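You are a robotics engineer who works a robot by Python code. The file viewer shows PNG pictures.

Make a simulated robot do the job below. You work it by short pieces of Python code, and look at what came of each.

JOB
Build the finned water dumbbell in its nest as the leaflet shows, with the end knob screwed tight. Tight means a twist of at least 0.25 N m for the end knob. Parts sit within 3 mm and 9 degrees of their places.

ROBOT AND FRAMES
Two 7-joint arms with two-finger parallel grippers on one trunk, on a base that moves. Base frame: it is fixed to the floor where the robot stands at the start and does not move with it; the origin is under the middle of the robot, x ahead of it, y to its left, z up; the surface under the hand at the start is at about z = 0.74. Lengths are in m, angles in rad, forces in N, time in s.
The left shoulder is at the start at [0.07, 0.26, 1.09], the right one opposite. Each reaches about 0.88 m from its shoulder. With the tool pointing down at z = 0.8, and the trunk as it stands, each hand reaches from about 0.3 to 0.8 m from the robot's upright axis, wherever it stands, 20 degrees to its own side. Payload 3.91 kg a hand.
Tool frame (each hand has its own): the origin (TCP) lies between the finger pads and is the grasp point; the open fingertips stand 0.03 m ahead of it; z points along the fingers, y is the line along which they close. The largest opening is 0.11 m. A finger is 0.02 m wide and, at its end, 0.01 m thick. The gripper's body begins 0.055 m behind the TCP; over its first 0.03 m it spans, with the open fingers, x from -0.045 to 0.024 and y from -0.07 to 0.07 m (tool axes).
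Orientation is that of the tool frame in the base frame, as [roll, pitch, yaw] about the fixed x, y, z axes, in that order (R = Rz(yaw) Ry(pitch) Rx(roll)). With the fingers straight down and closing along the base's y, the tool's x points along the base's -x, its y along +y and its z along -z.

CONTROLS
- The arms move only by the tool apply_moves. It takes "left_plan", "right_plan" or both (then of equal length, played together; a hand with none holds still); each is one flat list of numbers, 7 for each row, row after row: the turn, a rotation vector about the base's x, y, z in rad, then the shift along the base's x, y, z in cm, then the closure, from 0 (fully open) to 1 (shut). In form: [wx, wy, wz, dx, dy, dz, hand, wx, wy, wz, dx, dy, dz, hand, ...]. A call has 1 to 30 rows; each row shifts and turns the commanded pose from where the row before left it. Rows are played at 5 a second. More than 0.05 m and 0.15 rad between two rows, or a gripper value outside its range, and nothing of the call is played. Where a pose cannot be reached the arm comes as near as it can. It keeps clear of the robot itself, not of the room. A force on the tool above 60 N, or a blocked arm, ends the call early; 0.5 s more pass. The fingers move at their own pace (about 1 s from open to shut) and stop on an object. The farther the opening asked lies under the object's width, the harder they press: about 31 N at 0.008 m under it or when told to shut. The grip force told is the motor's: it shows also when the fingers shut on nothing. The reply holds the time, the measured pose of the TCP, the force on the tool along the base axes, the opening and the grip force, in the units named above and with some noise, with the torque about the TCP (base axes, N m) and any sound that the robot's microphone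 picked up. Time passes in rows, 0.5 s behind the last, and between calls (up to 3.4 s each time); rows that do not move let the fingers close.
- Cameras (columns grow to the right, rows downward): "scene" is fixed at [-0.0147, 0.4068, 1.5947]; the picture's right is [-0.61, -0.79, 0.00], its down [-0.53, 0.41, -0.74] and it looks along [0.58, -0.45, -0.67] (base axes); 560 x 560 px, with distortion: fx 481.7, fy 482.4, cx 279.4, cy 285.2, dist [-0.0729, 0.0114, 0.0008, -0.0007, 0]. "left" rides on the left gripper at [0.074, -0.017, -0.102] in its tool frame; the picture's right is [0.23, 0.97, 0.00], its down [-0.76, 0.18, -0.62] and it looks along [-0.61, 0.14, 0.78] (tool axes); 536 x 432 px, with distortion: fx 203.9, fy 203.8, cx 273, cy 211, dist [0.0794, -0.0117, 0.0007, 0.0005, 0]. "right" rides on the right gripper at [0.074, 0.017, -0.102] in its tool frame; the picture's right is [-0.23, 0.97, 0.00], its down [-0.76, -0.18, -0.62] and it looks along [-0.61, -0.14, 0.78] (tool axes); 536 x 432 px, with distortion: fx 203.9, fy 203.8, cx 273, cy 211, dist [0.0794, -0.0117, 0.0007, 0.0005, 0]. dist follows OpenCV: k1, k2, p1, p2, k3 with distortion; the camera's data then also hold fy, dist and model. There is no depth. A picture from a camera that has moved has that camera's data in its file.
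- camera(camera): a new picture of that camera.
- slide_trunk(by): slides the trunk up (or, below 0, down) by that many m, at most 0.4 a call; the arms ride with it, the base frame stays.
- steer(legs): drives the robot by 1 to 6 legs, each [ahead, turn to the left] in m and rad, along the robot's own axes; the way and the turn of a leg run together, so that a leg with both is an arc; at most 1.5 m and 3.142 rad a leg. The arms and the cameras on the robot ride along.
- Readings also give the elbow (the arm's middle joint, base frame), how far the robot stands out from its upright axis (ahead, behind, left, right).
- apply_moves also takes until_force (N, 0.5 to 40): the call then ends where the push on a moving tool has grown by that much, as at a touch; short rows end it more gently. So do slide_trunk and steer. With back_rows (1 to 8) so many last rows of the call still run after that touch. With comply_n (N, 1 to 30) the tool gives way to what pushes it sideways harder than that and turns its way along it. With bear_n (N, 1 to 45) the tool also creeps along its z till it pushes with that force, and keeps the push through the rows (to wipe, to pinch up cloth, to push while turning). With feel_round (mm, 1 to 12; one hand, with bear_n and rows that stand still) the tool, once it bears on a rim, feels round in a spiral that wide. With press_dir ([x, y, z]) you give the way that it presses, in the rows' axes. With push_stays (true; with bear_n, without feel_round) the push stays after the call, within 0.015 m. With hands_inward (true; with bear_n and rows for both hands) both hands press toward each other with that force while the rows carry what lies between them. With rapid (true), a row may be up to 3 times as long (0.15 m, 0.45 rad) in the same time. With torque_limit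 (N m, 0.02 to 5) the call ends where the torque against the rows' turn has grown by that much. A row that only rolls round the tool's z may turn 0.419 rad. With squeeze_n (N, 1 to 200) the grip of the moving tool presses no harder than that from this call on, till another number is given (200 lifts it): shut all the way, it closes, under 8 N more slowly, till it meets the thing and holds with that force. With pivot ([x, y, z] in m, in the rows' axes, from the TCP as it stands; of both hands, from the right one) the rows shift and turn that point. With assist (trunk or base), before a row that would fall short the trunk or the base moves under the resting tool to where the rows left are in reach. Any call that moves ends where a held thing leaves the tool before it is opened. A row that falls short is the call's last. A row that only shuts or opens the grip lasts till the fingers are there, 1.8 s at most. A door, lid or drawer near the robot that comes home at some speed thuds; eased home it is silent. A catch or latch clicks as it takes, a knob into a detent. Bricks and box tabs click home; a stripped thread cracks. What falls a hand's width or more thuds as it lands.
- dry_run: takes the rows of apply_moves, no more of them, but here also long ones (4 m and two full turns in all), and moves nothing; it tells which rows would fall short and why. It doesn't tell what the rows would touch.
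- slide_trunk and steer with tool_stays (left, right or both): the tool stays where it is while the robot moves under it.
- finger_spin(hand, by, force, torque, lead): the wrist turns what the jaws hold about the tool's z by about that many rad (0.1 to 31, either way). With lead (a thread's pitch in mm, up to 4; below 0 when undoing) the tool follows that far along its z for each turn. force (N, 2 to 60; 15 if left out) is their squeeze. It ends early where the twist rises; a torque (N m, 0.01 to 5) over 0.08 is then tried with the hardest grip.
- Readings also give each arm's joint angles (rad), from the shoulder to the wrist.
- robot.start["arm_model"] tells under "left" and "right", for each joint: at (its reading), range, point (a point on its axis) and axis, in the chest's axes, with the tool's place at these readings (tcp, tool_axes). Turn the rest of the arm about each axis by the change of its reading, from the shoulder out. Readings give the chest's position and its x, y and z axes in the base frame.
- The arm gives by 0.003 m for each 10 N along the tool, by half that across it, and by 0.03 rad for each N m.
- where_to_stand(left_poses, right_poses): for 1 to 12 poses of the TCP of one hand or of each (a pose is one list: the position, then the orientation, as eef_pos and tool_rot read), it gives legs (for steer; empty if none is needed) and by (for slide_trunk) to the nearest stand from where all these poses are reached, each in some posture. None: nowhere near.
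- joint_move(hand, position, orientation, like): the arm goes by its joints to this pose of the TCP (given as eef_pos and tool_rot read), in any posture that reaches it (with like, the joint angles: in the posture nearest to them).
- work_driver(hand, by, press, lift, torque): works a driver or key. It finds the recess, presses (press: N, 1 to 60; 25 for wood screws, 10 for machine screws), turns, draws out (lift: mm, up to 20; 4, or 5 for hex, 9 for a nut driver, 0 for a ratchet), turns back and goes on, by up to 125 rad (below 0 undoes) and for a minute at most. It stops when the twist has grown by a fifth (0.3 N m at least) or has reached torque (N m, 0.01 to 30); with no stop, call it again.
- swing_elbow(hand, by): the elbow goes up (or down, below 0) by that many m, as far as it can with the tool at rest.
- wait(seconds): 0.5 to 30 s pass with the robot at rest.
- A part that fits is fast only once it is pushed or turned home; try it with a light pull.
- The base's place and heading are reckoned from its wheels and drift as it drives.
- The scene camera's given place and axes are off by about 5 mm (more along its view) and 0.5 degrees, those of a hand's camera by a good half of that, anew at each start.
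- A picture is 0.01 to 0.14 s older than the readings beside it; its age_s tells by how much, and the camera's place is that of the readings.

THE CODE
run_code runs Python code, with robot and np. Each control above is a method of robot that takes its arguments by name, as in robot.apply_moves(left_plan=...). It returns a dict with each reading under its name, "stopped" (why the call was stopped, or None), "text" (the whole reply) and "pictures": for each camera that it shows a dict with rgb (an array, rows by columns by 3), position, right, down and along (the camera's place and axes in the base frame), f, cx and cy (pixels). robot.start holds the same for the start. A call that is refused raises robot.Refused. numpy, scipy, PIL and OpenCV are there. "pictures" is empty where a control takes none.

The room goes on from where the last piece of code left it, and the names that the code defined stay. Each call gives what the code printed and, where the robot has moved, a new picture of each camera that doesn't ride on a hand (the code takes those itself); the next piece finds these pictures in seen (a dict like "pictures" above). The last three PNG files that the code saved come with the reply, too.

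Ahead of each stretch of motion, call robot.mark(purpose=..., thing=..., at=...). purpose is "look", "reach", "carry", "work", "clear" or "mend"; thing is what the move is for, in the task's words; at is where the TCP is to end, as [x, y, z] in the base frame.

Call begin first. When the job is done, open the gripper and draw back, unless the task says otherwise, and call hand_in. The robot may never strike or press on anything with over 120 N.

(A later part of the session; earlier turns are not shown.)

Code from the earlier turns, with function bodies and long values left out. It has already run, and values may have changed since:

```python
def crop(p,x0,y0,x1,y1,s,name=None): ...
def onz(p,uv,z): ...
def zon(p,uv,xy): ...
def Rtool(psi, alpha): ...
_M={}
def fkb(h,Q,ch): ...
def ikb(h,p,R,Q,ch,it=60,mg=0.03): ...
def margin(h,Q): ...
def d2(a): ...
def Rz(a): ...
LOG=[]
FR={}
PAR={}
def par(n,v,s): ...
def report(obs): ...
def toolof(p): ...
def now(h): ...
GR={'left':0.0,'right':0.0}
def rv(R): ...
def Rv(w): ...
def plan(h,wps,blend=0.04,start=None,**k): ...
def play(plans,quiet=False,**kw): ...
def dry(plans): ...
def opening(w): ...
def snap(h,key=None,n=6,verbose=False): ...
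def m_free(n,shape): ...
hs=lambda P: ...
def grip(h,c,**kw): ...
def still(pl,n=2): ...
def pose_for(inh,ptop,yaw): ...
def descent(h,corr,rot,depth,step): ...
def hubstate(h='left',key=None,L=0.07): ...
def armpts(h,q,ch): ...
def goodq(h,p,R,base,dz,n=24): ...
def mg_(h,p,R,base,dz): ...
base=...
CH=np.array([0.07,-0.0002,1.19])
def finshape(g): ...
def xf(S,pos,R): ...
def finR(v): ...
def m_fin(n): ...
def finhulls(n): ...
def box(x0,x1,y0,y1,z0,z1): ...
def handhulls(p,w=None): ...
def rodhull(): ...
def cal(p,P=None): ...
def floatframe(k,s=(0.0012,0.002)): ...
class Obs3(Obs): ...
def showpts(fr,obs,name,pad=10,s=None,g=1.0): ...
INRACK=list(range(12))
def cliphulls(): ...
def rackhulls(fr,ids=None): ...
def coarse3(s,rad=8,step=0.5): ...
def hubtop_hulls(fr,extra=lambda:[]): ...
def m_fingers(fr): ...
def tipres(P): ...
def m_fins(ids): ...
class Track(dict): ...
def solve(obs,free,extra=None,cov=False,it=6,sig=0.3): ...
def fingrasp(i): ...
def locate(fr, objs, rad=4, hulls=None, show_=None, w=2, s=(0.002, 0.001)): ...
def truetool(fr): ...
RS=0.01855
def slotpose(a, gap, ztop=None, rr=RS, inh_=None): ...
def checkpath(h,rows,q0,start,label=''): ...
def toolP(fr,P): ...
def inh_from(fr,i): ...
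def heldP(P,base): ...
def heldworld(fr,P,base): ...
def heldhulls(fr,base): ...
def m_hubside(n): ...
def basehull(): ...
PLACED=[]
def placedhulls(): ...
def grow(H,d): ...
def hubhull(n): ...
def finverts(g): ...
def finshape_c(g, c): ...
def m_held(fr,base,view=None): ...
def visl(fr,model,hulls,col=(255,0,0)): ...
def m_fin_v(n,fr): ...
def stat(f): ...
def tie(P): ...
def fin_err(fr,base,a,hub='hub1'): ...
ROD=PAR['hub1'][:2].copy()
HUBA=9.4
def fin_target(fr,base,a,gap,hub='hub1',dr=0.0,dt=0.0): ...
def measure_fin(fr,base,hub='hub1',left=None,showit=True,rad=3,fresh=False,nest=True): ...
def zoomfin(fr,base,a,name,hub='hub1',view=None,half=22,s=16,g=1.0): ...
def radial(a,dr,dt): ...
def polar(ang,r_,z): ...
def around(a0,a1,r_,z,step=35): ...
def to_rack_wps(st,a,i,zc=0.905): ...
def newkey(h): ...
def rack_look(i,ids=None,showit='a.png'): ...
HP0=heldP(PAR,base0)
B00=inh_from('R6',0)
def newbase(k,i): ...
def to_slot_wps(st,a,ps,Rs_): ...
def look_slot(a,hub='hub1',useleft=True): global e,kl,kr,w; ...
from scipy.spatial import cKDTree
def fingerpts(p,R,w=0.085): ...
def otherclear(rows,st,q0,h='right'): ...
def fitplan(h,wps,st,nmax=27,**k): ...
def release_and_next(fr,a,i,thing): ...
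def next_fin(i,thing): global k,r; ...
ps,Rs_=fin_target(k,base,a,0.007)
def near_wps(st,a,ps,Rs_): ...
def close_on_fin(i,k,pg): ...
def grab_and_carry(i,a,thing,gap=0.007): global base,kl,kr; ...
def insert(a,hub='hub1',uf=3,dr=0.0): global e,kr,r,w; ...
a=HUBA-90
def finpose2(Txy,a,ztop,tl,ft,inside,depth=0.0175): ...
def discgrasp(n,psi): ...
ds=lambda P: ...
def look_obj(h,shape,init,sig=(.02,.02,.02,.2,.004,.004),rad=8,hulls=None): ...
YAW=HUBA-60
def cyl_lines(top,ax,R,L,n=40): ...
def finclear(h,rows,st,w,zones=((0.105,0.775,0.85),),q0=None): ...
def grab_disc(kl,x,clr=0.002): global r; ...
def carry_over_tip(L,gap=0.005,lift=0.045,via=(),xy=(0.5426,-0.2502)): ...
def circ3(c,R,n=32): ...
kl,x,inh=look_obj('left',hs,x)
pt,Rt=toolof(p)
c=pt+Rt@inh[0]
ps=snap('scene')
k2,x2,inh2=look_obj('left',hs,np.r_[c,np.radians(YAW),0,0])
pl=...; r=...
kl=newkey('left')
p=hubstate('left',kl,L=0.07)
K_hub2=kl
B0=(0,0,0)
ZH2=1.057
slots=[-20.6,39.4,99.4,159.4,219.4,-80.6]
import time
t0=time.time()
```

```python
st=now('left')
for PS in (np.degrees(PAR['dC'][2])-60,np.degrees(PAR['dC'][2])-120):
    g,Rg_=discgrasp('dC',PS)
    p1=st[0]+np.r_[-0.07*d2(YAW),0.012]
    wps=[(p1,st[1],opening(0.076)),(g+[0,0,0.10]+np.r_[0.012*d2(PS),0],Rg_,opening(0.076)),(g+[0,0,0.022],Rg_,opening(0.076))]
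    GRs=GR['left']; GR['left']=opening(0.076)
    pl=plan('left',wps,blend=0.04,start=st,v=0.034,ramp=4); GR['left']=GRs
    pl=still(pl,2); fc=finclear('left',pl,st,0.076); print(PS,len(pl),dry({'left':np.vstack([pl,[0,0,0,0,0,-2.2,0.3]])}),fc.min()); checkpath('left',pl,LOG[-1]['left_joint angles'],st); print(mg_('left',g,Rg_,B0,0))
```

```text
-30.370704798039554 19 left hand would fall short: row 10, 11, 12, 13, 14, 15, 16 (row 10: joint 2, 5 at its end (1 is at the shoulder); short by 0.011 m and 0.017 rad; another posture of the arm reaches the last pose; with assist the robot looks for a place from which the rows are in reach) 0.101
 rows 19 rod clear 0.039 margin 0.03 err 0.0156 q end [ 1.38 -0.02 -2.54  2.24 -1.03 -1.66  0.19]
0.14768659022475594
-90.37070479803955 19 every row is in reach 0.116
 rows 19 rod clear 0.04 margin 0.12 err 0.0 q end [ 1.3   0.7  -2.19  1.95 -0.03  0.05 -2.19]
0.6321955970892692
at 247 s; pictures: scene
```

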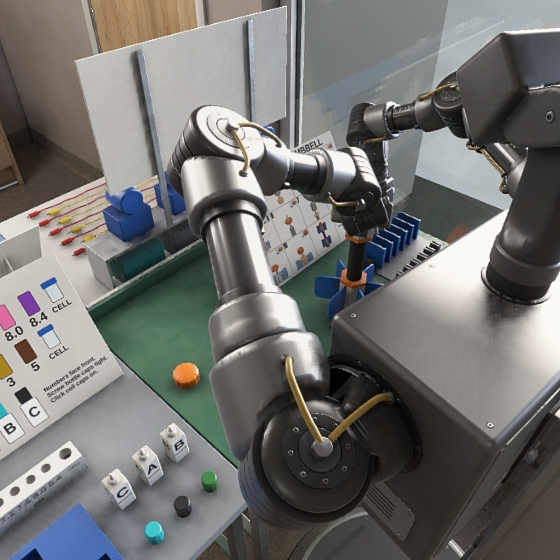

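```python
sc_=cal(FR['S0']); crop(FR['S0'],0,280,280,560,4,'a.png')
OBS=[]
for top,bot in (((172,426),(178,455)),((145,448),(151,478)),((112,470),(119,503))):
    b=onz(sc_,np.array([bot],float),0.74)[0]; t=zon(sc_,np.array([top],float),b[:2]); print(b,t); OBS+=[b,t]
OBS+=list(np.linspace([0.712,0.275,0.74],[0.848,0.306,1.01],15))+list(np.linspace([0.70,0.35,0.74],[0.836,0.38,1.01],15))+list(np.linspace([0.69,0.45,0.74],[0.82,0.48,1.01],15))
OBS=np.array(OBS)
def obsclear(h,rows,st,w,P=None,q0=None):
    T=cKDTree(OBS if P is None else P); p_,R_=st; q=np.array(LOG[-1][h+'_joint angles'] if q0 is None else q0); out=[]
    for row in rows:
        p_=p_+row[3:6]/100; R_=Rv(row[:3])@R_; q=ikb(h,p_,R_,q,CH,it=12)[0][0]
        out.append(T.query(np.vstack([armpts(h,q,CH),fingerpts(p_,R_,w)]))[0].min())
    return np.round(out,3)
print(obsclear('left',np.vstack([pl,[0,0,0,0,0,-2.2,0.3]]),st,0.076))
q=goodq('left',g,Rg_,B0,0); print(q, fkb('left',q,CH)[2][0].round(3))
```

```text
[0.4697 0.2736 0.74  ] [0.4685 0.2693 0.8401]
[0.4601 0.3365 0.74  ] [0.4586 0.3273 0.8414]
[0.4531 0.4043 0.74  ] [0.4526 0.3895 0.847 ]
[0.399 0.404 0.404 0.378 0.342 0.309 0.28  0.244 0.205 0.169 0.135 0.104 0.074 0.042 0.015 0.004 0.01  0.01  0.01  0.005]
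[ 0.9509  0.7669 -1.6781  1.8822 -0.39    0.0511 -2.3534] [[0.14  0.188 1.19 ]
 [0.14  0.26  1.19 ]
 [0.206 0.339 1.143]
 [0.377 0.5   1.017]
 [0.468 0.307 0.922]
 [0.47  0.245 0.875]
 [0.47  0.2   0.843]]
at 247 s; pictures: a.png
```

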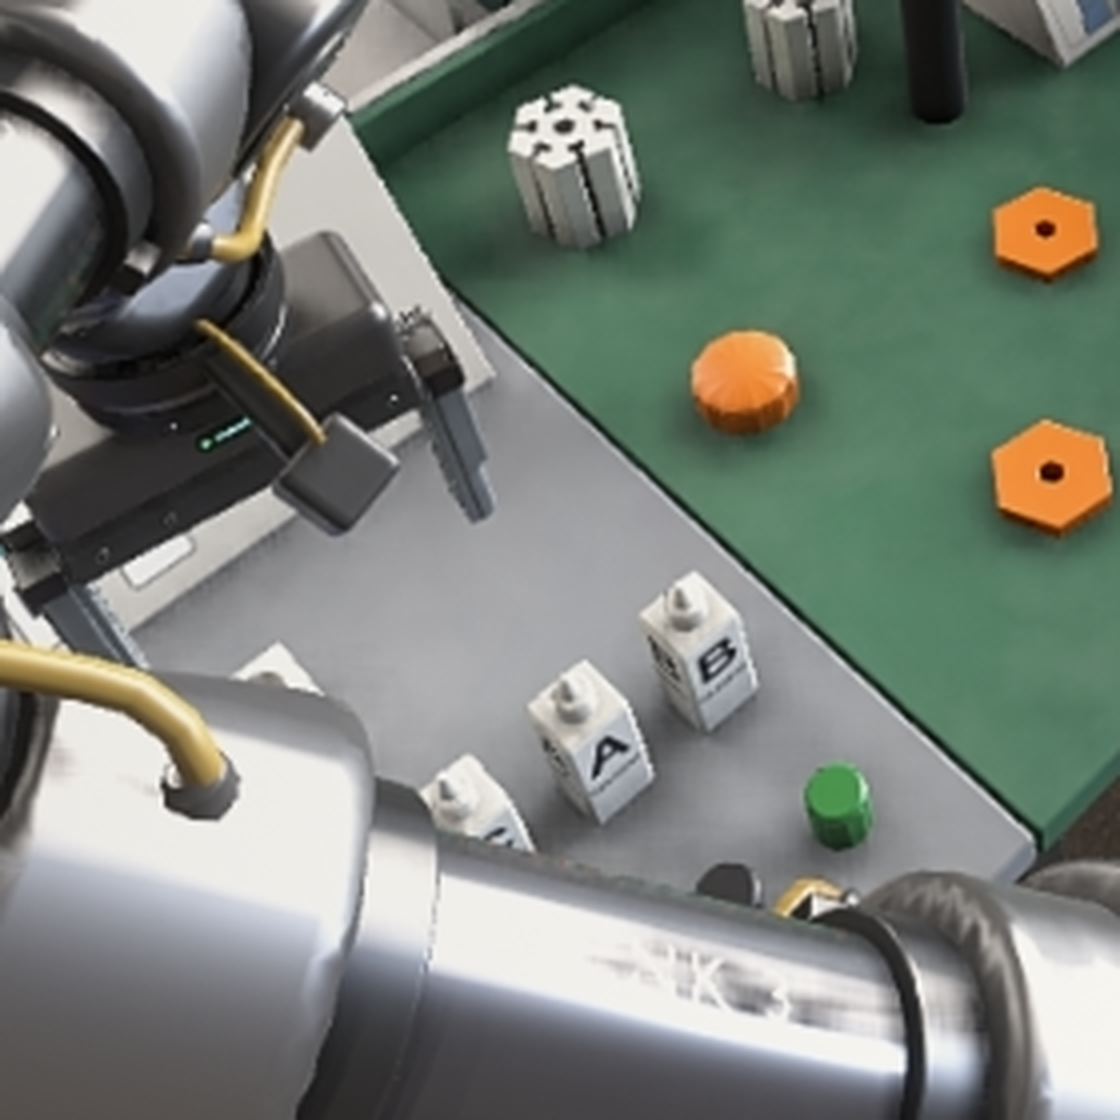

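```python
def tiph(al): a_=np.radians(al); return 0.03*np.cos(a_)+0.0098*np.sin(a_)
def dgrasp(xy,ztop,psi,al,clr=0.002):
    a_=np.radians(al); fw=0.03*np.sin(a_)-0.0098*np.cos(a_)-0.002   # lowest corner of the tips a little past the middle
    return np.r_[np.array(xy)-fw*d2(psi),ztop-0.010+tiph(al)+clr],Rtool(psi,al)
T=cKDTree(OBS)
for al in (10,20,30,35,40,45,55):
    out=[]
    for PS in (-30.4,-90.4):
        g,Rg_=dgrasp(PAR['dC'][:2],0.749,PS,al); q=goodq('left',g,Rg_,B0,0)
        out.append((-1,-1) if q is None else (round(float(margin('left',q)),2),round(float(T.query(armpts('left',q,CH))[0].min()),3)))
    print(al,out,'rod',[[round(float(mg_('left',*dgrasp(ROD,z,y_,al),B0,0)),2) for z in (1.067,1.105)] for y_ in (-50.6,-110.6)])
```

```text
10 [(0.44, 0.112), (0.5, 0.139)] rod [[-1.0, -1.0], [-1.0, -1.0]]
20 [(0.42, 0.104), (0.53, 0.106)] rod [[-1.0, -1.0], [-1.0, -1.0]]
30 [(0.35, 0.1), (0.53, 0.068)] rod [[-1.0, -1.0], [0.05, 0.05]]
35 [(0.33, 0.064), (0.53, 0.05)] rod [[0.06, 0.07], [0.11, 0.11]]
40 [(0.3, 0.069), (0.54, 0.03)] rod [[0.1, 0.11], [0.17, 0.17]]
45 [(0.31, 0.078), (0.58, 0.011)] rod [[0.13, 0.14], [0.22, 0.22]]
55 [(0.21, 0.049), (0.63, 0.011)] rod [[0.18, 0.19], [0.31, 0.31]]
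at 247 s; pictures: none, as the robot has not moved
```

```python
PS=np.degrees(PAR['dC'][2])-60
for al in (45,42,40,38):
    g,Rg_=dgrasp(PAR['dC'][:2],0.749,PS,al)
    p1=st[0]+np.r_[-0.07*d2(YAW),0.012]
    wps=[(p1,st[1],opening(0.076)),(g+[0.012,-0.012,0.09],Rg_,opening(0.076)),(g+[0,0,0.022],Rg_,opening(0.076))]
    GRs=GR['left']; GR['left']=opening(0.076)
    pl=plan('left',wps,blend=0.04,start=st,v=0.034,ramp=4); GR['left']=GRs
    pl=still(pl,2); full=np.vstack([pl,[0,0,0,0,0,-2.2,0.3]])
    print(al,len(pl),dry({'left':full}),obsclear('left',full,st,0.076).min()); checkpath('left',full,LOG[-1]['left_joint angles'],st)
    # and on to the rod's top
    pr_,Rr_=dgrasp(ROD,1.105,YAW,al); pw_=pr_+np.r_[-0.2*d2(-65),0]
    ex=np.array([np.r_[rv(Rr_@Rg_.T),(pw_-g)*100,1],np.r_[0,0,0,(pr_-pw_)*100,1],[0,0,0,0,0,-4,1]])
    print('   ',dry({'left':np.vstack([full,ex])}))
```

```text
45 19 left hand would fall short: row 20 (row 20: joint 3, 5 at its end (1 is at the shoulder); short by 0.021 m and 0.0 rad; another posture of the arm reaches the last pose; with assist the robot looks for a place from which the rows are in reach) 0.102
 rows 20 rod clear 0.039 margin 0.03 err 0.0074 q end [ 1.39 -0.16 -2.54  2.2  -1.44 -1.43  0.66]
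    left hand would fall short: row 20, 21 (row 20: joint 3, 5 at its end (1 is at the shoulder); short by 0.021 m and 0.0 rad; another posture of the arm reaches the last pose; with assist the robot looks for a place from which the rows are in reach)
42 19 every row is in reach 0.068
 rows 20 rod clear 0.039 margin 0.03 err 0.0001 q end [ 1.37  0.28 -2.54  2.21  0.28 -1.27 -1.3 ]
    every row is in reach
40 19 every row is in reach 0.092
 rows 20 rod clear 0.039 margin 0.12 err 0.0 q end [ 1.36  0.3  -2.36  2.21 -0.25 -1.24 -0.91]
    every row is in reach
38 19 every row is in reach 0.1
 rows 20 rod clear 0.039 margin 0.12 err 0.0 q end [ 1.38  0.26 -2.31  2.2  -0.53 -1.2  -0.64]
    every row is in reach
at 247 s; pictures: scene
```

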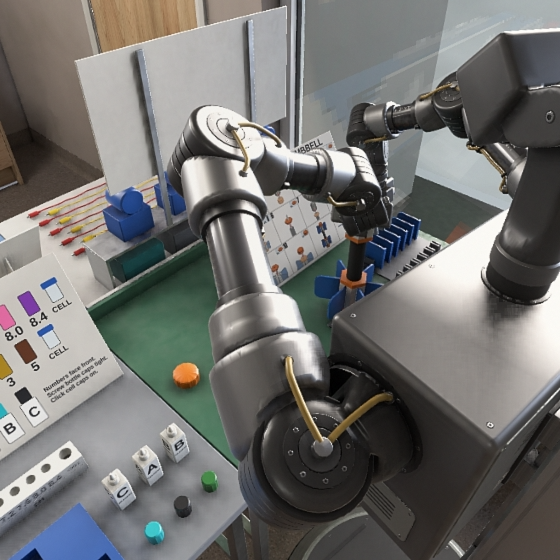

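```python
AL=40; g,Rg_=dgrasp(PAR['dC'][:2],0.749,PS,AL)
wps=[(p1,st[1],opening(0.076)),(g+[0.012,-0.012,0.09],Rg_,opening(0.076)),(g+[0,0,0.022],Rg_,opening(0.076))]
GRs=GR['left']; GR['left']=opening(0.076)
pl=still(plan('left',wps,blend=0.04,start=st,v=0.034,ramp=4),2); GR['left']=GRs
robot.mark(purpose='clear',thing='hub',at=[float(v) for v in p1])
r=grip('left',opening(0.076))
robot.mark(purpose='reach',thing='last cap disc',at=[float(v) for v in g])
r=play({'left':pl}); print(r['left_elbow'], T.query(armpts('left',np.array(r['left_joint angles']),CH))[0].min())
kl,x,_=look_obj('left',ds,np.r_[PAR['dC'][:2],PAR['zt'][0]+0.010,np.radians(PS),0,0])
print(x,np.degrees(x[3]))
```

```text
left: pos [ 0.5364 -0.2452  1.0356] rot [ 3.135 -0.958 -0.873] F [0.1, -0.3, 0.1] T [0.0, 0.0, 0.0] w 0.0761 g 0.1 q [1.923, -0.291, -1.88, 1.733, -0.695, -0.607, -0.49]
["left joints allow a turn about the tool's z of: [0.698, -4.189]"]
left: pos [0.4608 0.0769 0.792 ] rot [ 3.139 -0.693 -0.531] F [0.3, 0.8, 0.1] T [-0.03, 0.01, 0.02] w 0.0761 g 0.1 q [1.344, 0.302, -2.173, 2.262, -0.749, -1.244, -0.546]
["left joints allow a turn about the tool's z of: [2.618, -3.665]"]
[0.4978, 0.3474, 1.09] 0.10122373866619426
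tmp [ 0.4676  0.0707  0.7494 -0.5322  0.0002  0.0003] +- [0.     0.0001 0.0003 0.0031 0.0038 0.0038]
Lx500 n198 0.10
[ 0.4676  0.0707  0.7494 -0.5322  0.0002  0.0003] -30.493343035506555
at 251 s; pictures: scene, a.png
```

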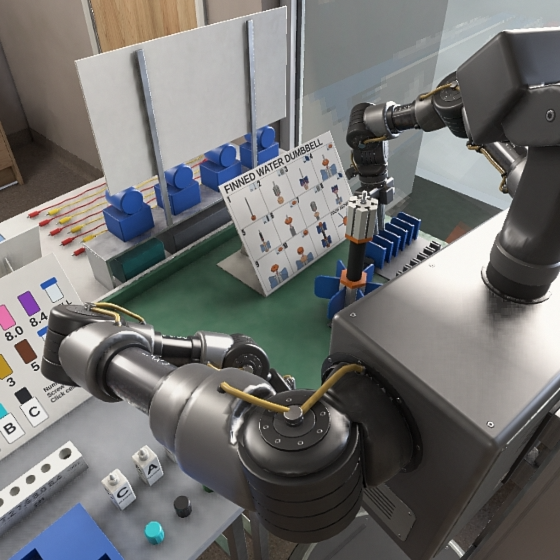

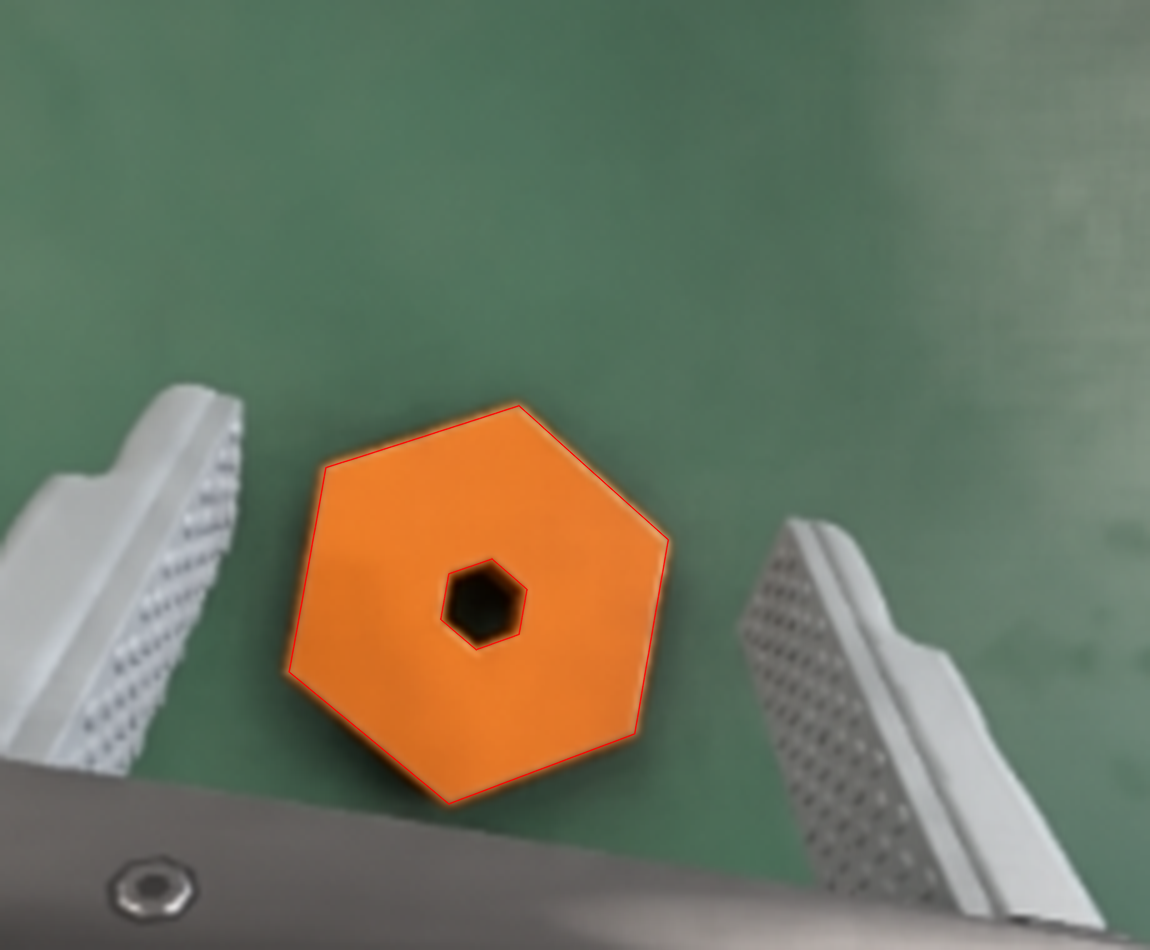

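```python
st=toolof(FR[kl]); psi=np.degrees(x[3]); g,Rg_=dgrasp(x[:2],x[2],psi,AL,clr=0.0017); dz=st[0][2]-g[2]
pl=np.vstack([descent('left',g-st[0],rv(Rg_@st[1].T),dz-0.005,0.005),descent('left',[0,0,0],[0,0,0],0.005,0.0017)])
print(dry({'left':pl}))
r=play({'left':pl},until_force=2.5)
if r['stopped']: r=play({'left':np.array([[0,0,0,0,0,0.1,GR['left']]])})
r=grip('left',1.0)
kl,x,inh=look_obj('left',ds,x); print(inh); inhD=inh; kD=kl
```

```text
every row is in reach
left: pos [0.4605 0.0764 0.7704] rot [ 3.137 -0.697 -0.531] F [-0.6, -0.8, 0.5] T [0.03, 0.01, 0.04] w 0.0761 g 0.0 q [1.239, 0.408, -2.171, 2.215, -0.34, -1.246, -1.038]
["left joints allow a turn about the tool's z of: [2.443, -6.109]"]
left: pos [0.4608 0.0769 0.7702] rot [-3.14  -0.698 -0.532] F [-0.1, -0.3, 1.4] T [0.0, 0.01, -0.02] w 0.0566 g 30.8 q [1.237, 0.407, -2.168, 2.215, -0.353, -1.251, -1.033]
["left joints allow a turn about the tool's z of: [2.443, -6.109]"]
tmp [ 0.4688  0.0744  0.7497 -0.5312  0.0005 -0.0002] +- [0.     0.     0.0002 0.0029 0.0036 0.0037]
Lx510 n156 0.10
(array([-0.007 ,  0.0001,  0.0221]), array([[ 0.7657, -0.0018,  0.6432],
       [-0.001 , -1.    , -0.0016],
       [ 0.6432,  0.0006, -0.7657]]))
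at 255 s; pictures: scene, a.png
```

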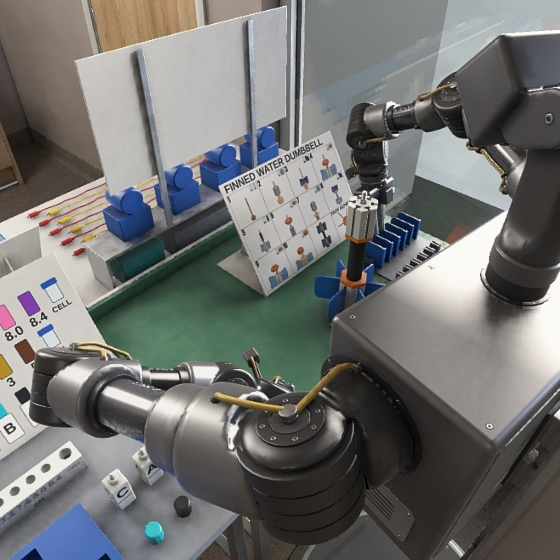

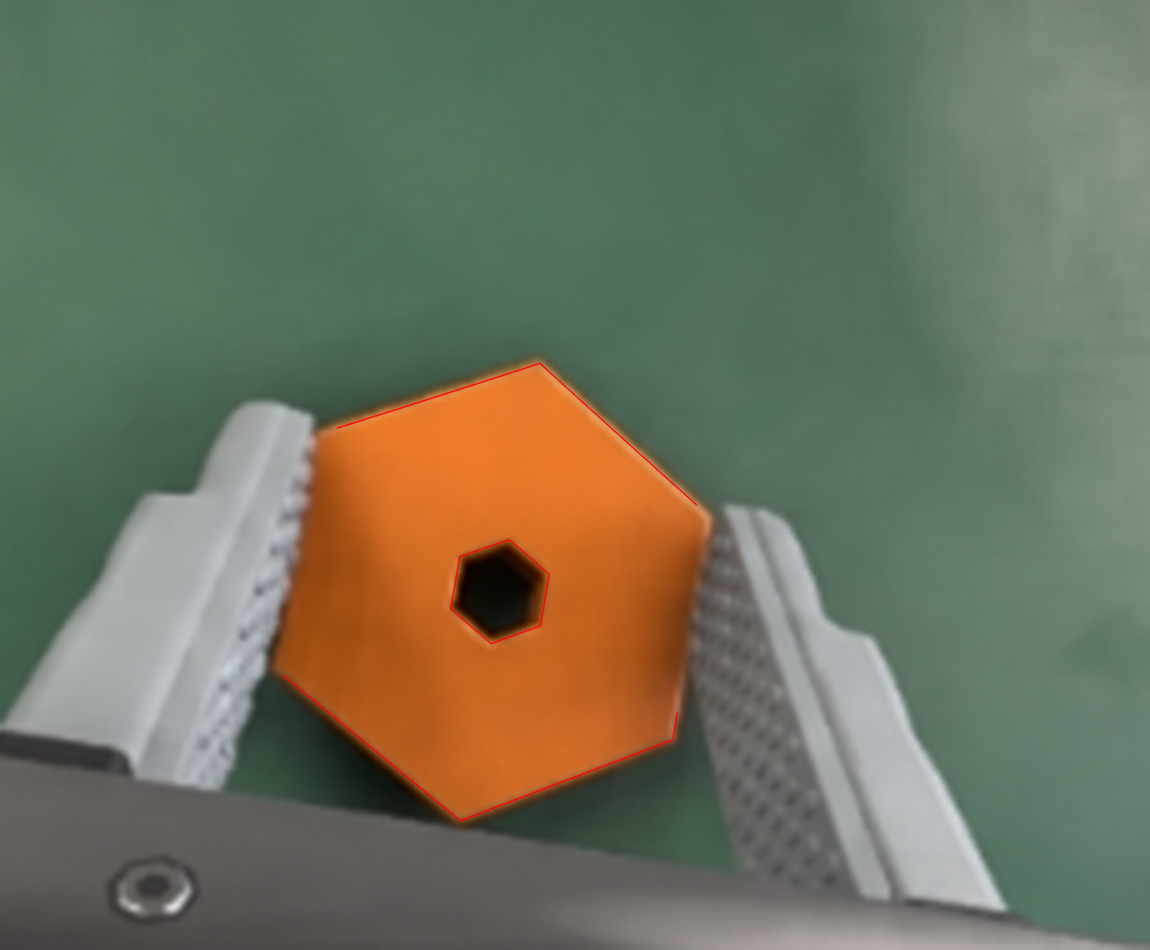

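```python
stR=now('right'); qR=np.array(LOG[-1]['right_joint angles'])
def rows_through(st,poses,c=1.0):
    p_,R_=st; out=[]
    for p2,R2 in poses: out.append(np.r_[rv(R2@R_.T),(p2-p_)*100,c]); p_,R_=p2,R2
    return np.array(out)
def cand(i,a_,tl,inside=0):
    pg,Rg=finpose2(PAR[f'fin{i}'][:2],9,0.8127,tl,0.029,inside); ph,Rh=finpose2(ROD+RS*d2(a_),a_,ZH2+0.085,tl,0.029,inside)
    P_=[(pg+[0,0,0.05],Rg),(pg,Rg),(pg+[0,0,0.09],Rg)]; n=8
    for t in np.arange(1,n+1)/n: P_.append((pg+[0,0,0.09]+(ph-pg-[0,0,0.09])*np.array([t,t,min(1,1.4*t)]),Rz(np.radians((a_-9)*t))@Rg))
    P_+=[(ph-[0,0,0.04],Rh),(ph-[0,0,0.085],Rh)]
    return P_
def simq(h,rows,st,q0,sub=6):
    p_,R_=st; q=np.array(q0); Qs=[]
    for row in rows:
        for s in range(sub):
            p_=p_+row[3:6]/100/sub; R_=Rv(row[:3]/sub)@R_; q=ikb(h,p_,R_,q,CH,it=6)[0][0]
        Qs.append(q)
    return np.array(Qs)
for tl in (7,0,-8):
    for a_ in (-20.6,39.4,99.4,159.4,219.4,-80.6,-140.6,-200.6):
        rows=rows_through(stR,cand(8,a_,tl)); t=dry({'right':rows}); Qs=simq('right',rows,stR,qR)
        print(tl,a_,t[:170],Qs[-1].round(2))
```

```text
7 -20.6 every row is in reach [ 2.19  0.53 -2.14  1.71 -1.29  0.61 -0.12]
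7 39.4 every row is in reach [ 2.2   0.37 -2.13  1.75 -1.28  0.58 -1.  ]
7 99.4 every row is in reach [ 2.3   0.36 -2.14  2.05 -1.15  0.46 -1.74]
7 159.4 every row is in reach [ 2.43  0.5  -2.23  2.31 -1.01  0.32 -2.69]
7 219.4 right hand would fall short: row 9, 10, 11, 12, 13 (row 9: joint 3, 7 at its end (1 is at the shoulder); short by 0.033 m and 0.349 rad; another posture of the arm reache [ 2.64  0.09 -2.54  2.48 -0.62 -0.21 -2.97]
7 -80.6 every row is in reach [ 2.23  0.76 -2.07  1.95 -1.27  0.48  1.  ]
7 -140.6 every row is in reach [ 2.24  0.81 -1.96  2.26 -1.28  0.34  2.31]
7 -200.6 right hand would fall short: row 11, 12, 13 (row 11: joint 5, 7 at its end (1 is at the shoulder); short by 0.03 m and 0.349 rad; another posture of the arm reaches the l [ 1.91  0.79 -1.49  1.98 -1.44  0.33  2.97]
0 -20.6 every row is in reach [ 2.19  0.57 -2.07  1.82 -1.3   0.46 -0.02]
0 39.4 every row is in reach [ 2.2   0.48 -2.07  1.86 -1.23  0.47 -0.93]
0 99.4 every row is in reach [ 2.28  0.46 -2.12  2.05 -1.11  0.47 -1.78]
0 159.4 every row is in reach [ 2.4   0.53 -2.23  2.21 -1.02  0.45 -2.78]
0 219.4 right hand would fall short: row 9, 10, 11, 12, 13 (row 9: joint 3, 7 at its end (1 is at the shoulder); short by 0.042 m and 0.436 rad; another posture of the arm reache [ 2.63  0.04 -2.54  2.48 -0.59 -0.06 -2.97]
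0 -80.6 every row is in reach [ 2.24  0.68 -2.09  1.98 -1.31  0.44  1.06]
0 -140.6 every row is in reach [ 2.27  0.71 -2.03  2.18 -1.29  0.43  2.29]
0 -200.6 right hand would fall short: row 11, 12, 13 (row 11: joint 5, 7 at its end (1 is at the shoulder); short by 0.023 m and 0.279 rad; another posture of the arm reaches the  [ 2.15  0.71 -1.9   1.91 -1.44  0.51  2.97]
-8 -20.6 every row is in reach [ 2.19  0.59 -2.02  1.95 -1.32  0.3   0.09]
-8 39.4 every row is in reach [ 2.21  0.58 -2.05  1.98 -1.15  0.35 -0.87]
-8 99.4 every row is in reach [ 2.26  0.57 -2.1   2.05 -1.05  0.49 -1.83]
-8 159.4 every row is in reach [ 2.36  0.55 -2.24  2.11 -1.02  0.6  -2.88]
-8 219.4 right hand would fall short: row 8, 9, 10, 11, 12, 13 (row 8: joint 3, 7 at its end (1 is at the shoulder); short by 0.009 m and 0.087 rad; another posture of the arm rea [ 2.61 -0.01 -2.54  2.48 -0.56  0.1  -2.97]
-8 -80.6 every row is in reach [ 2.27  0.58 -2.14  2.01 -1.33  0.4   1.13]
-8 -140.6 every row is in reach [ 2.28  0.59 -2.12  2.08 -1.31  0.53  2.24]
-8 -200.6 right hand would fall short: row 11, 12, 13 (row 11: joint 5, 7 at its end (1 is at the shoulder); short by 0.016 m and 0.209 rad; another posture of the arm reaches the  [ 1.94  0.72 -1.57  1.84 -1.44  0.52  2.97]
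at 255 s; pictures: scene
```

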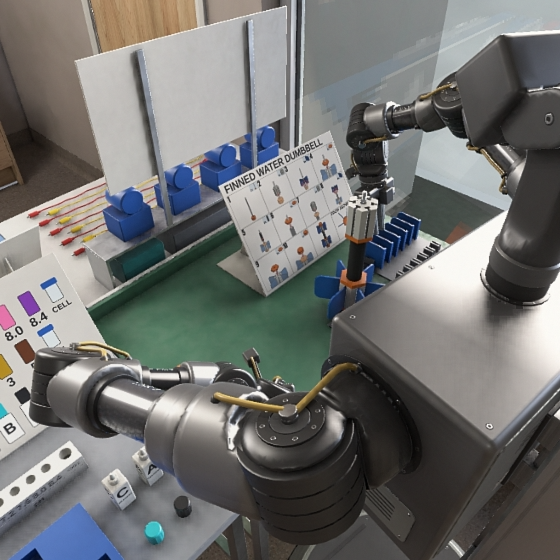

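```python
print(HP0[0]-B00[0], rv(B00[1].T@HP0[1]), HP0[1][:,1], HP0[0])
CFG={6:(-20.6,14,0),7:(-80.6,14,0),8:(-140.6,14,0),9:(39.4,0,1),10:(99.4,-4,1),11:(159.4,-10,1)}
def gpose(i): a_,tl,ins=CFG[i]; return finpose2(PAR[f'fin{i}'][:2],9,0.8127,tl,0.029,ins)
def spose(i,gap): a_,tl,ins=CFG[i]; return finpose2(ROD+RS*d2(a_),a_,ZH2+0.0691+gap,tl,0.029,ins)
pW,RW=np.r_[ROD-0.205*d2(-62),1.10],Rtool(-62,60); qW=goodq('left',pW,RW,B0,0); print(qW,margin('left',qW))
TW=cKDTree(np.vstack([armpts('left',qW,CH),fingerpts(pW,RW,0.058),circ3(pW+RW@inhD[0],0.034)]))
seq=[]; 
for i in (6,7,8):
    a_,tl,ins=CFG[i]; rows=rows_through(stR,cand(i,a_,tl)); print(i,dry({'right':rows})[:200]); Qs=simq('right',rows,stR,qR); print(Qs[-1].round(2),min(TW.query(armpts('right',q,CH))[0].min() for q in Qs))
for i in (9,10,11):
    a_,tl,ins=CFG[i]; C=cand(i,a_,tl,1); C[-3]=(C[-3][0]+[0,0,0.035],C[-3][1])
    pre=[(stR[0]+[0,0,0.05],Rz(np.radians(-60))@stR[1]),(stR[0]+[0,0,0.05],Rz(np.radians(-120))@stR[1])]
    rows=rows_through(stR,pre+C); print(i,dry({'right':rows})[:200]); Qs=simq('right',rows,stR,qR); print(Qs[3].round(2),Qs[-1].round(2),min(TW.query(armpts('right',q,CH))[0].min() for q in Qs))
```

```text
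[-0.0001  0.0003 -0.0004] [-0.0019  0.0005 -0.0036] [ 0.0016 -1.      0.0024] [-0.0318 -0.0002  0.0202]
[ 2.3684  0.0382 -2.2731  2.4651  0.0043 -0.7909 -0.6946] 0.04817744347859243
6 every row is in reach
[ 2.17  0.48 -2.21  1.58 -1.3   0.76 -0.23] 0.15014961342208777
7 every row is in reach
[ 2.2   0.84 -2.04  1.92 -1.23  0.54  0.94] 0.17722369139532598
8 every row is in reach
[ 2.2   0.92 -1.87  2.33 -1.27  0.25  2.33] 0.1091942163208414
9 every row is in reach
[ 1.48  0.8  -1.85  0.9  -1.26  0.16  1.55] [ 2.17  0.49 -2.02  1.86 -1.28  0.46  2.2 ] 0.09200610745098771
10 every row is in reach
[ 1.47  0.84 -1.84  0.83 -1.19  0.19  1.45] [ 2.17  0.56 -1.94  2.04 -1.24  0.45  1.31] 0.07417248103382582
11 every row is in reach
[ 1.45  0.91 -1.82  0.81 -1.09  0.21  1.38] [ 2.22  0.61 -2.03  2.07 -1.22  0.6   0.21] 0.07040471783521182
at 255 s; pictures: scene
```

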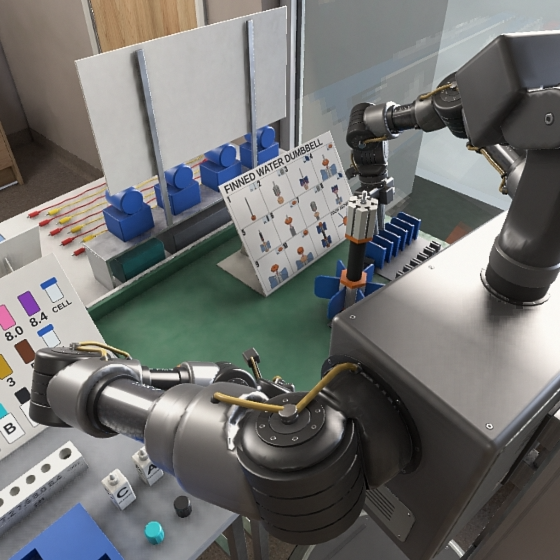

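```python
pW,RW=np.r_[ROD-0.215*d2(-76),1.09],Rtool(-72,60); qW=goodq('left',pW,RW,B0,0); print(qW,margin('left',qW))
st=toolof(FR[kD])
pl=still(plan('left',[(st[0]+[0.003,-0.003,0.05],st[1],None),(pW,RW,None)],blend=0.03,start=st,v=0.033,ramp=4),1)
t=dry({'left':pl}); print(len(pl),t); checkpath('left',pl,LOG[-1]['left_joint angles'],st); assert t=='every row is in reach'
robot.mark(purpose='carry',thing='last cap disc',at=[float(v) for v in pW])
r=play({'left':pl})
pg,Rg=fingrasp(6)
k=rack_look(6,showit=None); st=truetool(k); print(st[0],pg)
pl=still(plan('right',[(pg,Rg,None)],start=st,v=0.018),2)
robot.mark(purpose='reach',thing='fin 7 of 12',at=[float(v) for v in pg])
r=play({'right':pl}); k=rack_look(6,showit='a.png'); print('off grasp',Rz(np.radians(9)).T@(truetool(k)[0]-pg))
kl=newkey('left'); p=snap('left',kl); crop(p,0,0,536,300,2,'b.png')
```

```text
[ 2.0602  0.3907 -2.0914  2.3347 -0.1254 -0.4406 -1.1343] 0.1785730396971279
15 every row is in reach
 rows 15 rod clear 0.249 margin 0.06 err 0.0 q end [ 1.59  0.47 -1.4   2.34 -0.79 -0.44 -1.12]
left: pos [ 0.4911 -0.0425  1.09  ] rot [ 3.141 -1.041 -1.263] F [-0.3, 0.0, 0.4] T [0.02, -0.03, 0.0] w 0.0566 g 30.7 q [1.56, 0.457, -1.37, 2.334, -0.819, -0.435, -1.122]
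["left joints allow a turn about the tool's z of: [1.745, -4.014]"]
Rx520 [ 0.0005 -0.0006 -0.0019 -0.0002 -0.0003 -0.0007]
Rx520 n193 0.46 | Rx520 n190 0.30 | Rx520 n207 0.24 | Rx520 n267 0.32
[ 0.64   -0.4275  0.8848] [ 0.6398 -0.4275  0.8243]
right: pos [ 0.6391 -0.4271  0.8238] rot [3.141 0.242 0.155] F [-0.8, -0.3, 0.0] T [-0.02, 0.03, 0.01] w 0.0178 g 0.1 q [1.611, 0.522, -2.278, 1.0, -1.229, 0.471, -1.246]
["right joints allow a turn about the tool's z of: [4.363, -1.92]"]
Rx530 [-0.0002 -0.0008 -0.0008 -0.0008  0.0001 -0.0001]
Rx530 n175 0.41 | Rx530 n211 0.27 | Rx530 n282 0.27 | Rx530 n305 0.39
off grasp [ 0.0002 -0.     -0.0003]
at 260 s; pictures: scene, a.png, b.png
```

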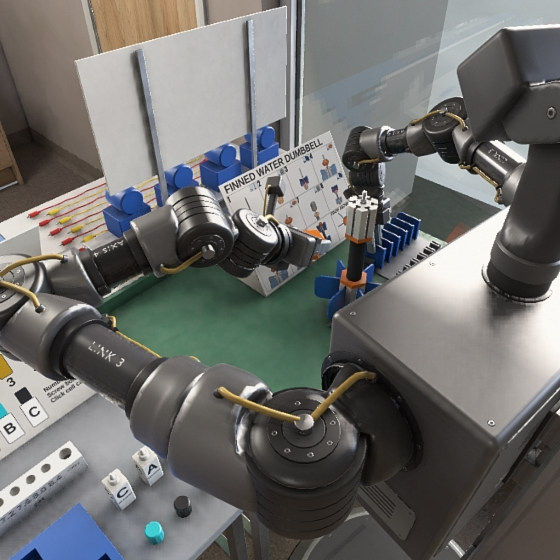

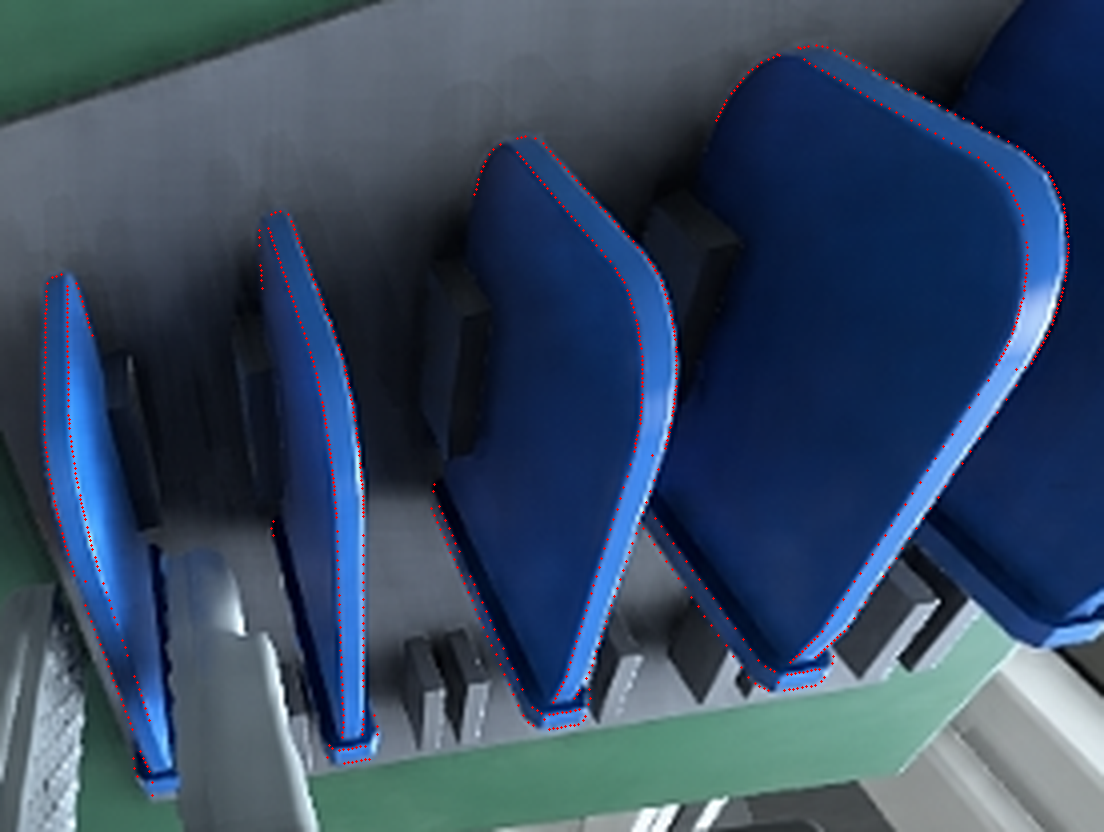

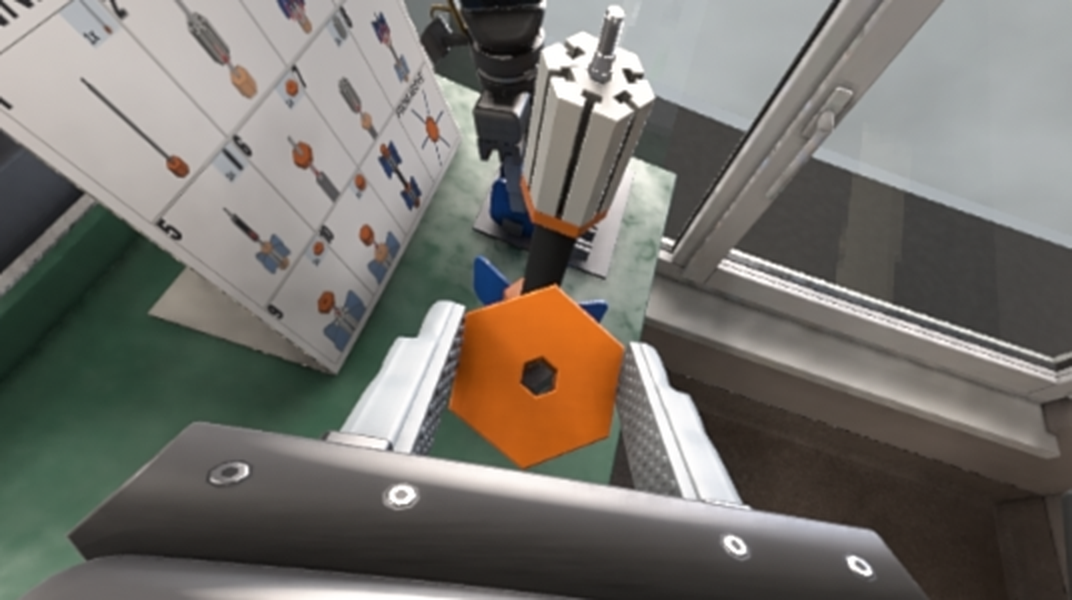

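```python
kW=kl
par('hub2',[0.5425,-0.2506,1.057,np.radians(HUBA),0,0],np.array([.0005,.0005,.0005,.03,.004,.004]))
fs=[floatframe(K_hub2,(0.001,0.0012)),floatframe(kW,(0.0012,0.0012))]
hl=lambda f:(lambda:rodhull()+hubhull('hub2')+handhulls(FR[f]))
obs=[Obs3(kW,m_free('hub2',hs),hl(kW),thr=8,w=2),Obs3(kW,m_hubside('hub2'),hl(kW),thr=8,w=1.5,dil=False)]
obs[0].coarse(4); solve(obs[:1],fs[1:],it=3)
for rad_ in (1.5,1.2,1.0):
    for o in obs: o.assoc(rad_)
    solve(obs,['hub2',fs[1]],it=3)
solve(obs,['hub2',fs[1]],cov=True); report(obs); print(np.degrees(PAR['hub2'][3]))
showpts(kW,obs,'a.png',s=8)
def dense(V,step=0.004):
    out=[]
    for A,B in V:
        n=max(2,int(np.linalg.norm(B-A)/step)+1); out.append(np.linspace(A,B,n))
    return np.vstack(out)
FINP=np.vstack([dense(finshape(PAR['fing'])),np.array([[x_,0,z_] for x_ in np.arange(0.005,0.066,0.006) for z_ in np.arange(-0.064,0,0.006)])])
def world_pts(skip=None):
    P_=[xf(FINP,np.r_[ROD+RS*d2(a_),z_],Rz(np.radians(a_))) for a_,z_ in PLACED]
    P_+=[xf(FINP,PAR[f'fin{j}'][:3],Rz(np.radians(9))) for j in INRACK if j!=skip]
    P_+=[circ3(np.r_[ROD,z_],0.033) for z_ in np.arange(0.977,1.0575,0.004)]+[circ3(np.r_[ROD,1.057],r_) for r_ in (0.01,0.015,0.02,0.025,0.03)]+[circ3(np.r_[ROD,z_],0.005,10) for z_ in np.arange(1.057,1.084,0.003)]
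    u,v=np.meshgrid(np.linspace(0,1,40),np.linspace(0,1,30)); u=u.ravel()[:,None]; v=v.ravel()[:,None]
    P_.append((1-v)*((1-u)*np.array([0.716,-0.12,0.74])+u*np.array([0.777,-0.53,0.74]))+v*((1-u)*np.array([0.87,-0.098,1.0])+u*np.array([0.93,-0.507,1.0])))
    pl_,Rl_=now('left'); P_+=[armpts('left',np.array(LOG[-1]['left_joint angles']),CH),fingerpts(pl_,Rl_,0.058),circ3(pl_+Rl_@inhD[0],0.034)]
    return np.vstack(P_)
def sweep(rows,st,held=None,skip=None,w=0.004):
    T_=cKDTree(world_pts(skip)); p_,R_=st; q=np.array(LOG[-1]['right_joint angles']); out=[]
    for row in rows:
        m=1
        for s in range(3):
            p_=p_+row[3:6]/300; R_=Rv(row[:3]/3)@R_; q=ikb('right',p_,R_,q,CH,it=6)[0][0]
            X=[armpts('right',q,CH),fingerpts(p_,R_,w-0.008)]
            if held is not None: X.append(xf(FINP,p_+R_@held[0],R_@held[1]))
            m=min(m,T_.query(np.vstack(X))[0].min())
        out.append(int(round(m*1000)))
    print('clear mm',out,'q end',q.round(2)); return np.array(out)
def newbase2(k,i):
    b=inh_from(k,i); n=HP0[1][:,1]; y=b[1][:,1]; n=n*np.sign(n@y)
    pos=b[0]-n*(n@(b[0]-HP0[0])); return pos,Rv(np.cross(y,n))@b[1]
def up_wps(i,st,ps,Rs_):
    a_,tl,ins=CFG[i]; zc=ps[2]+0.012; lift=st[0]+[0,0,0.095]; rot=lambda t:Rz(np.radians((a_-9)*t))@st[1]
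    w=[(lift,st[1],None)]
    if i==6: w+=[(polar(-48,0.125,zc-0.01),rot(0.8),None)]
    elif i==7: w+=[(polar(-78,0.19,zc-0.07),rot(0.55),None),(polar(-80,0.11,zc),rot(0.92),None)]
    elif i==8: w+=[(polar(-88,0.20,zc-0.04),rot(0.42),None),(polar(-112,0.115,zc+0.005),rot(0.78),None)]
    elif i==9: w+=[(polar(-62,0.19,zc-0.02),rot(0.4),None),(polar(-30,0.085,zc+0.008),rot(0.75),None)]
    elif i==10: w+=[(polar(-70,0.20,zc),rot(0.35),None),(polar(-60,0.06,zc+0.027),rot(0.7),None),(ps+[0,0,0.037],rot(0.97),None)]
    else: w+=[(polar(-78,0.22,zc),rot(0.3),None),(polar(-100,0.11,zc+0.02),rot(0.65),None),(polar(-175,0.06,zc+0.012),rot(0.92),None)]
    return w+[(ps+np.r_[0.003*d2(a_),0.012],Rs_,None),(ps,Rs_,None)]
def grab2(i,gap=0.007):
    global base,a,stc,ps,Rs_,plc
    a=CFG[i][0]; r=close_on_fin(i,k,gpose(i)[0])
    others=[j for j in INRACK if j!=i and abs(j-i)<=3]
    k2=rack_look(i,ids=others if len(others)>=2 else others+[i],showit=None); base=newbase2(k2,i); INRACK.remove(i)
    par('held',np.zeros(6),np.array([.0003,.0003,.0003,.005,.002,.004]))
    stc=truetool(k2); ps,Rs_=fin_target(k2,base,a,gap,hub='hub2')
    plc=still(fitplan('right',up_wps(i,stc,ps,Rs_),stc,blend=0.03),3)
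    cl=sweep(plc,stc,held=base); d=dry({'right':plc}); print(len(plc),d); return d=='every row is in reach' and cl.min()>=6
def carry2(thing):
    global r
    robot.mark(purpose='carry',thing=thing,at=[float(v) for v in ps-[0,0,0.076]]); r=play({'right':plc})
print(gpose(6)[0]-fingrasp(6)[0])
```

```text
hub2 [ 0.5426 -0.2506  1.057   0.165   0.0001 -0.0004] +- [0.0005 0.0005 0.0005 0.003  0.002  0.0019]
f_Lx540 [-0.0007 -0.0001  0.0002 -0.0001  0.0001 -0.0002] +- [0.0006 0.0006 0.0006 0.0011 0.0011 0.0012]
Lx540 n192 0.16 | Lx540 n198 0.32
9.451753150848036
[ 0.  0. -0.]
at 260 s; pictures: a.png
```

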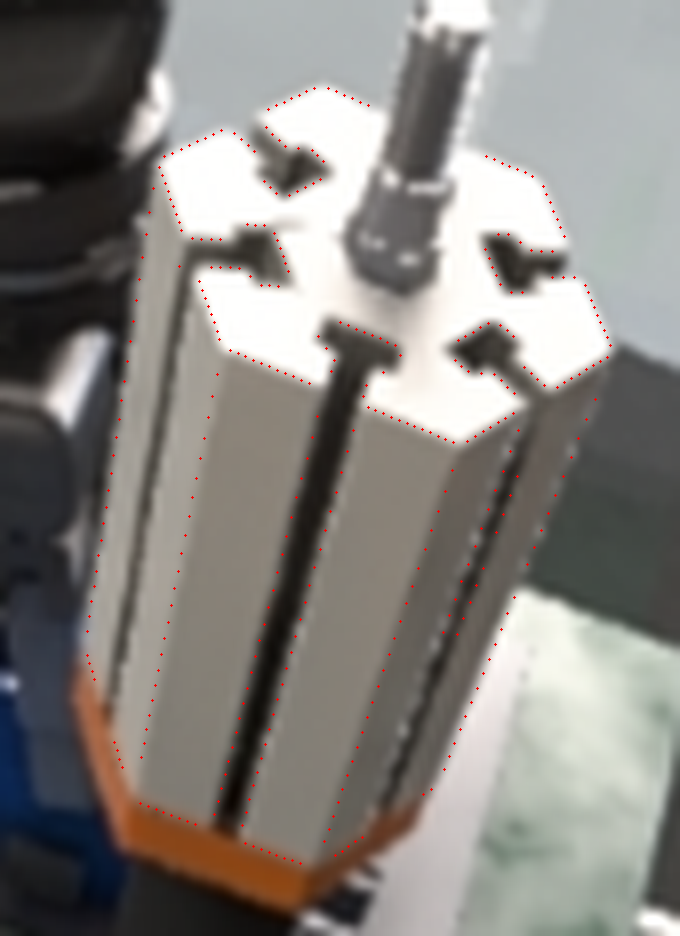

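```python
ok=grab2(6)
if ok:
    carry2('fin 7 of 12'); look_slot(a,'hub2',True)
```

```text
["right joints allow a turn about the tool's z of: [4.363, -1.92]"]
width 0.0029 30.8 [0.5, 0.7, 0.2]
Rx550 [-0.     -0.0008 -0.0005  0.0001  0.0002  0.    ]
Rx550 n211 0.28 | Rx550 n284 0.28 | Rx550 n307 0.31
clear mm [21, 21, 26, 27, 46, 72, 66, 67, 81, 73, 58, 29, 17, 13, 7, 7, 7, 7] q end [ 2.31  0.41 -2.26  1.48 -1.41  0.92 -0.37]
18 every row is in reach
right: pos [ 0.5933 -0.2688  1.145 ] rot [-3.139  0.247 -0.353] F [0.2, -0.2, -0.9] T [-0.01, -0.02, 0.0] w 0.0029 g 30.1 q [2.351, 0.393, -2.342, 1.504, -1.316, 0.967, -0.333]
["right joints allow a turn about the tool's z of: [3.316, -2.793]"]
T end: radial -0.97 sideways 0.44 height 7.30 mm; roll -0.0024 pitch 0.0062 yaw 0.0055
f_Rx560 [ 0.0007 -0.001  -0.0006 -0.0002  0.0011 -0.001 ] +- [0.0002 0.0002 0.0002 0.001  0.001  0.0011]
held [ 0.0001  0.0001  0.0001 -0.0016 -0.0004  0.0024] +- [0.0001 0.0001 0.0002 0.001  0.0018 0.0015]
Rx560 n69 0.38 | Rx560 n133 0.35 | Rx560 n172 0.34 | Lx570 n181 0.20 | Lx570 n29 0.13
T end: radial -0.40 sideways 0.43 height 7.92 mm; roll -0.0023 pitch 0.0058 yaw 0.0051
at 265 s; pictures: scene, b.png, a.png
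```

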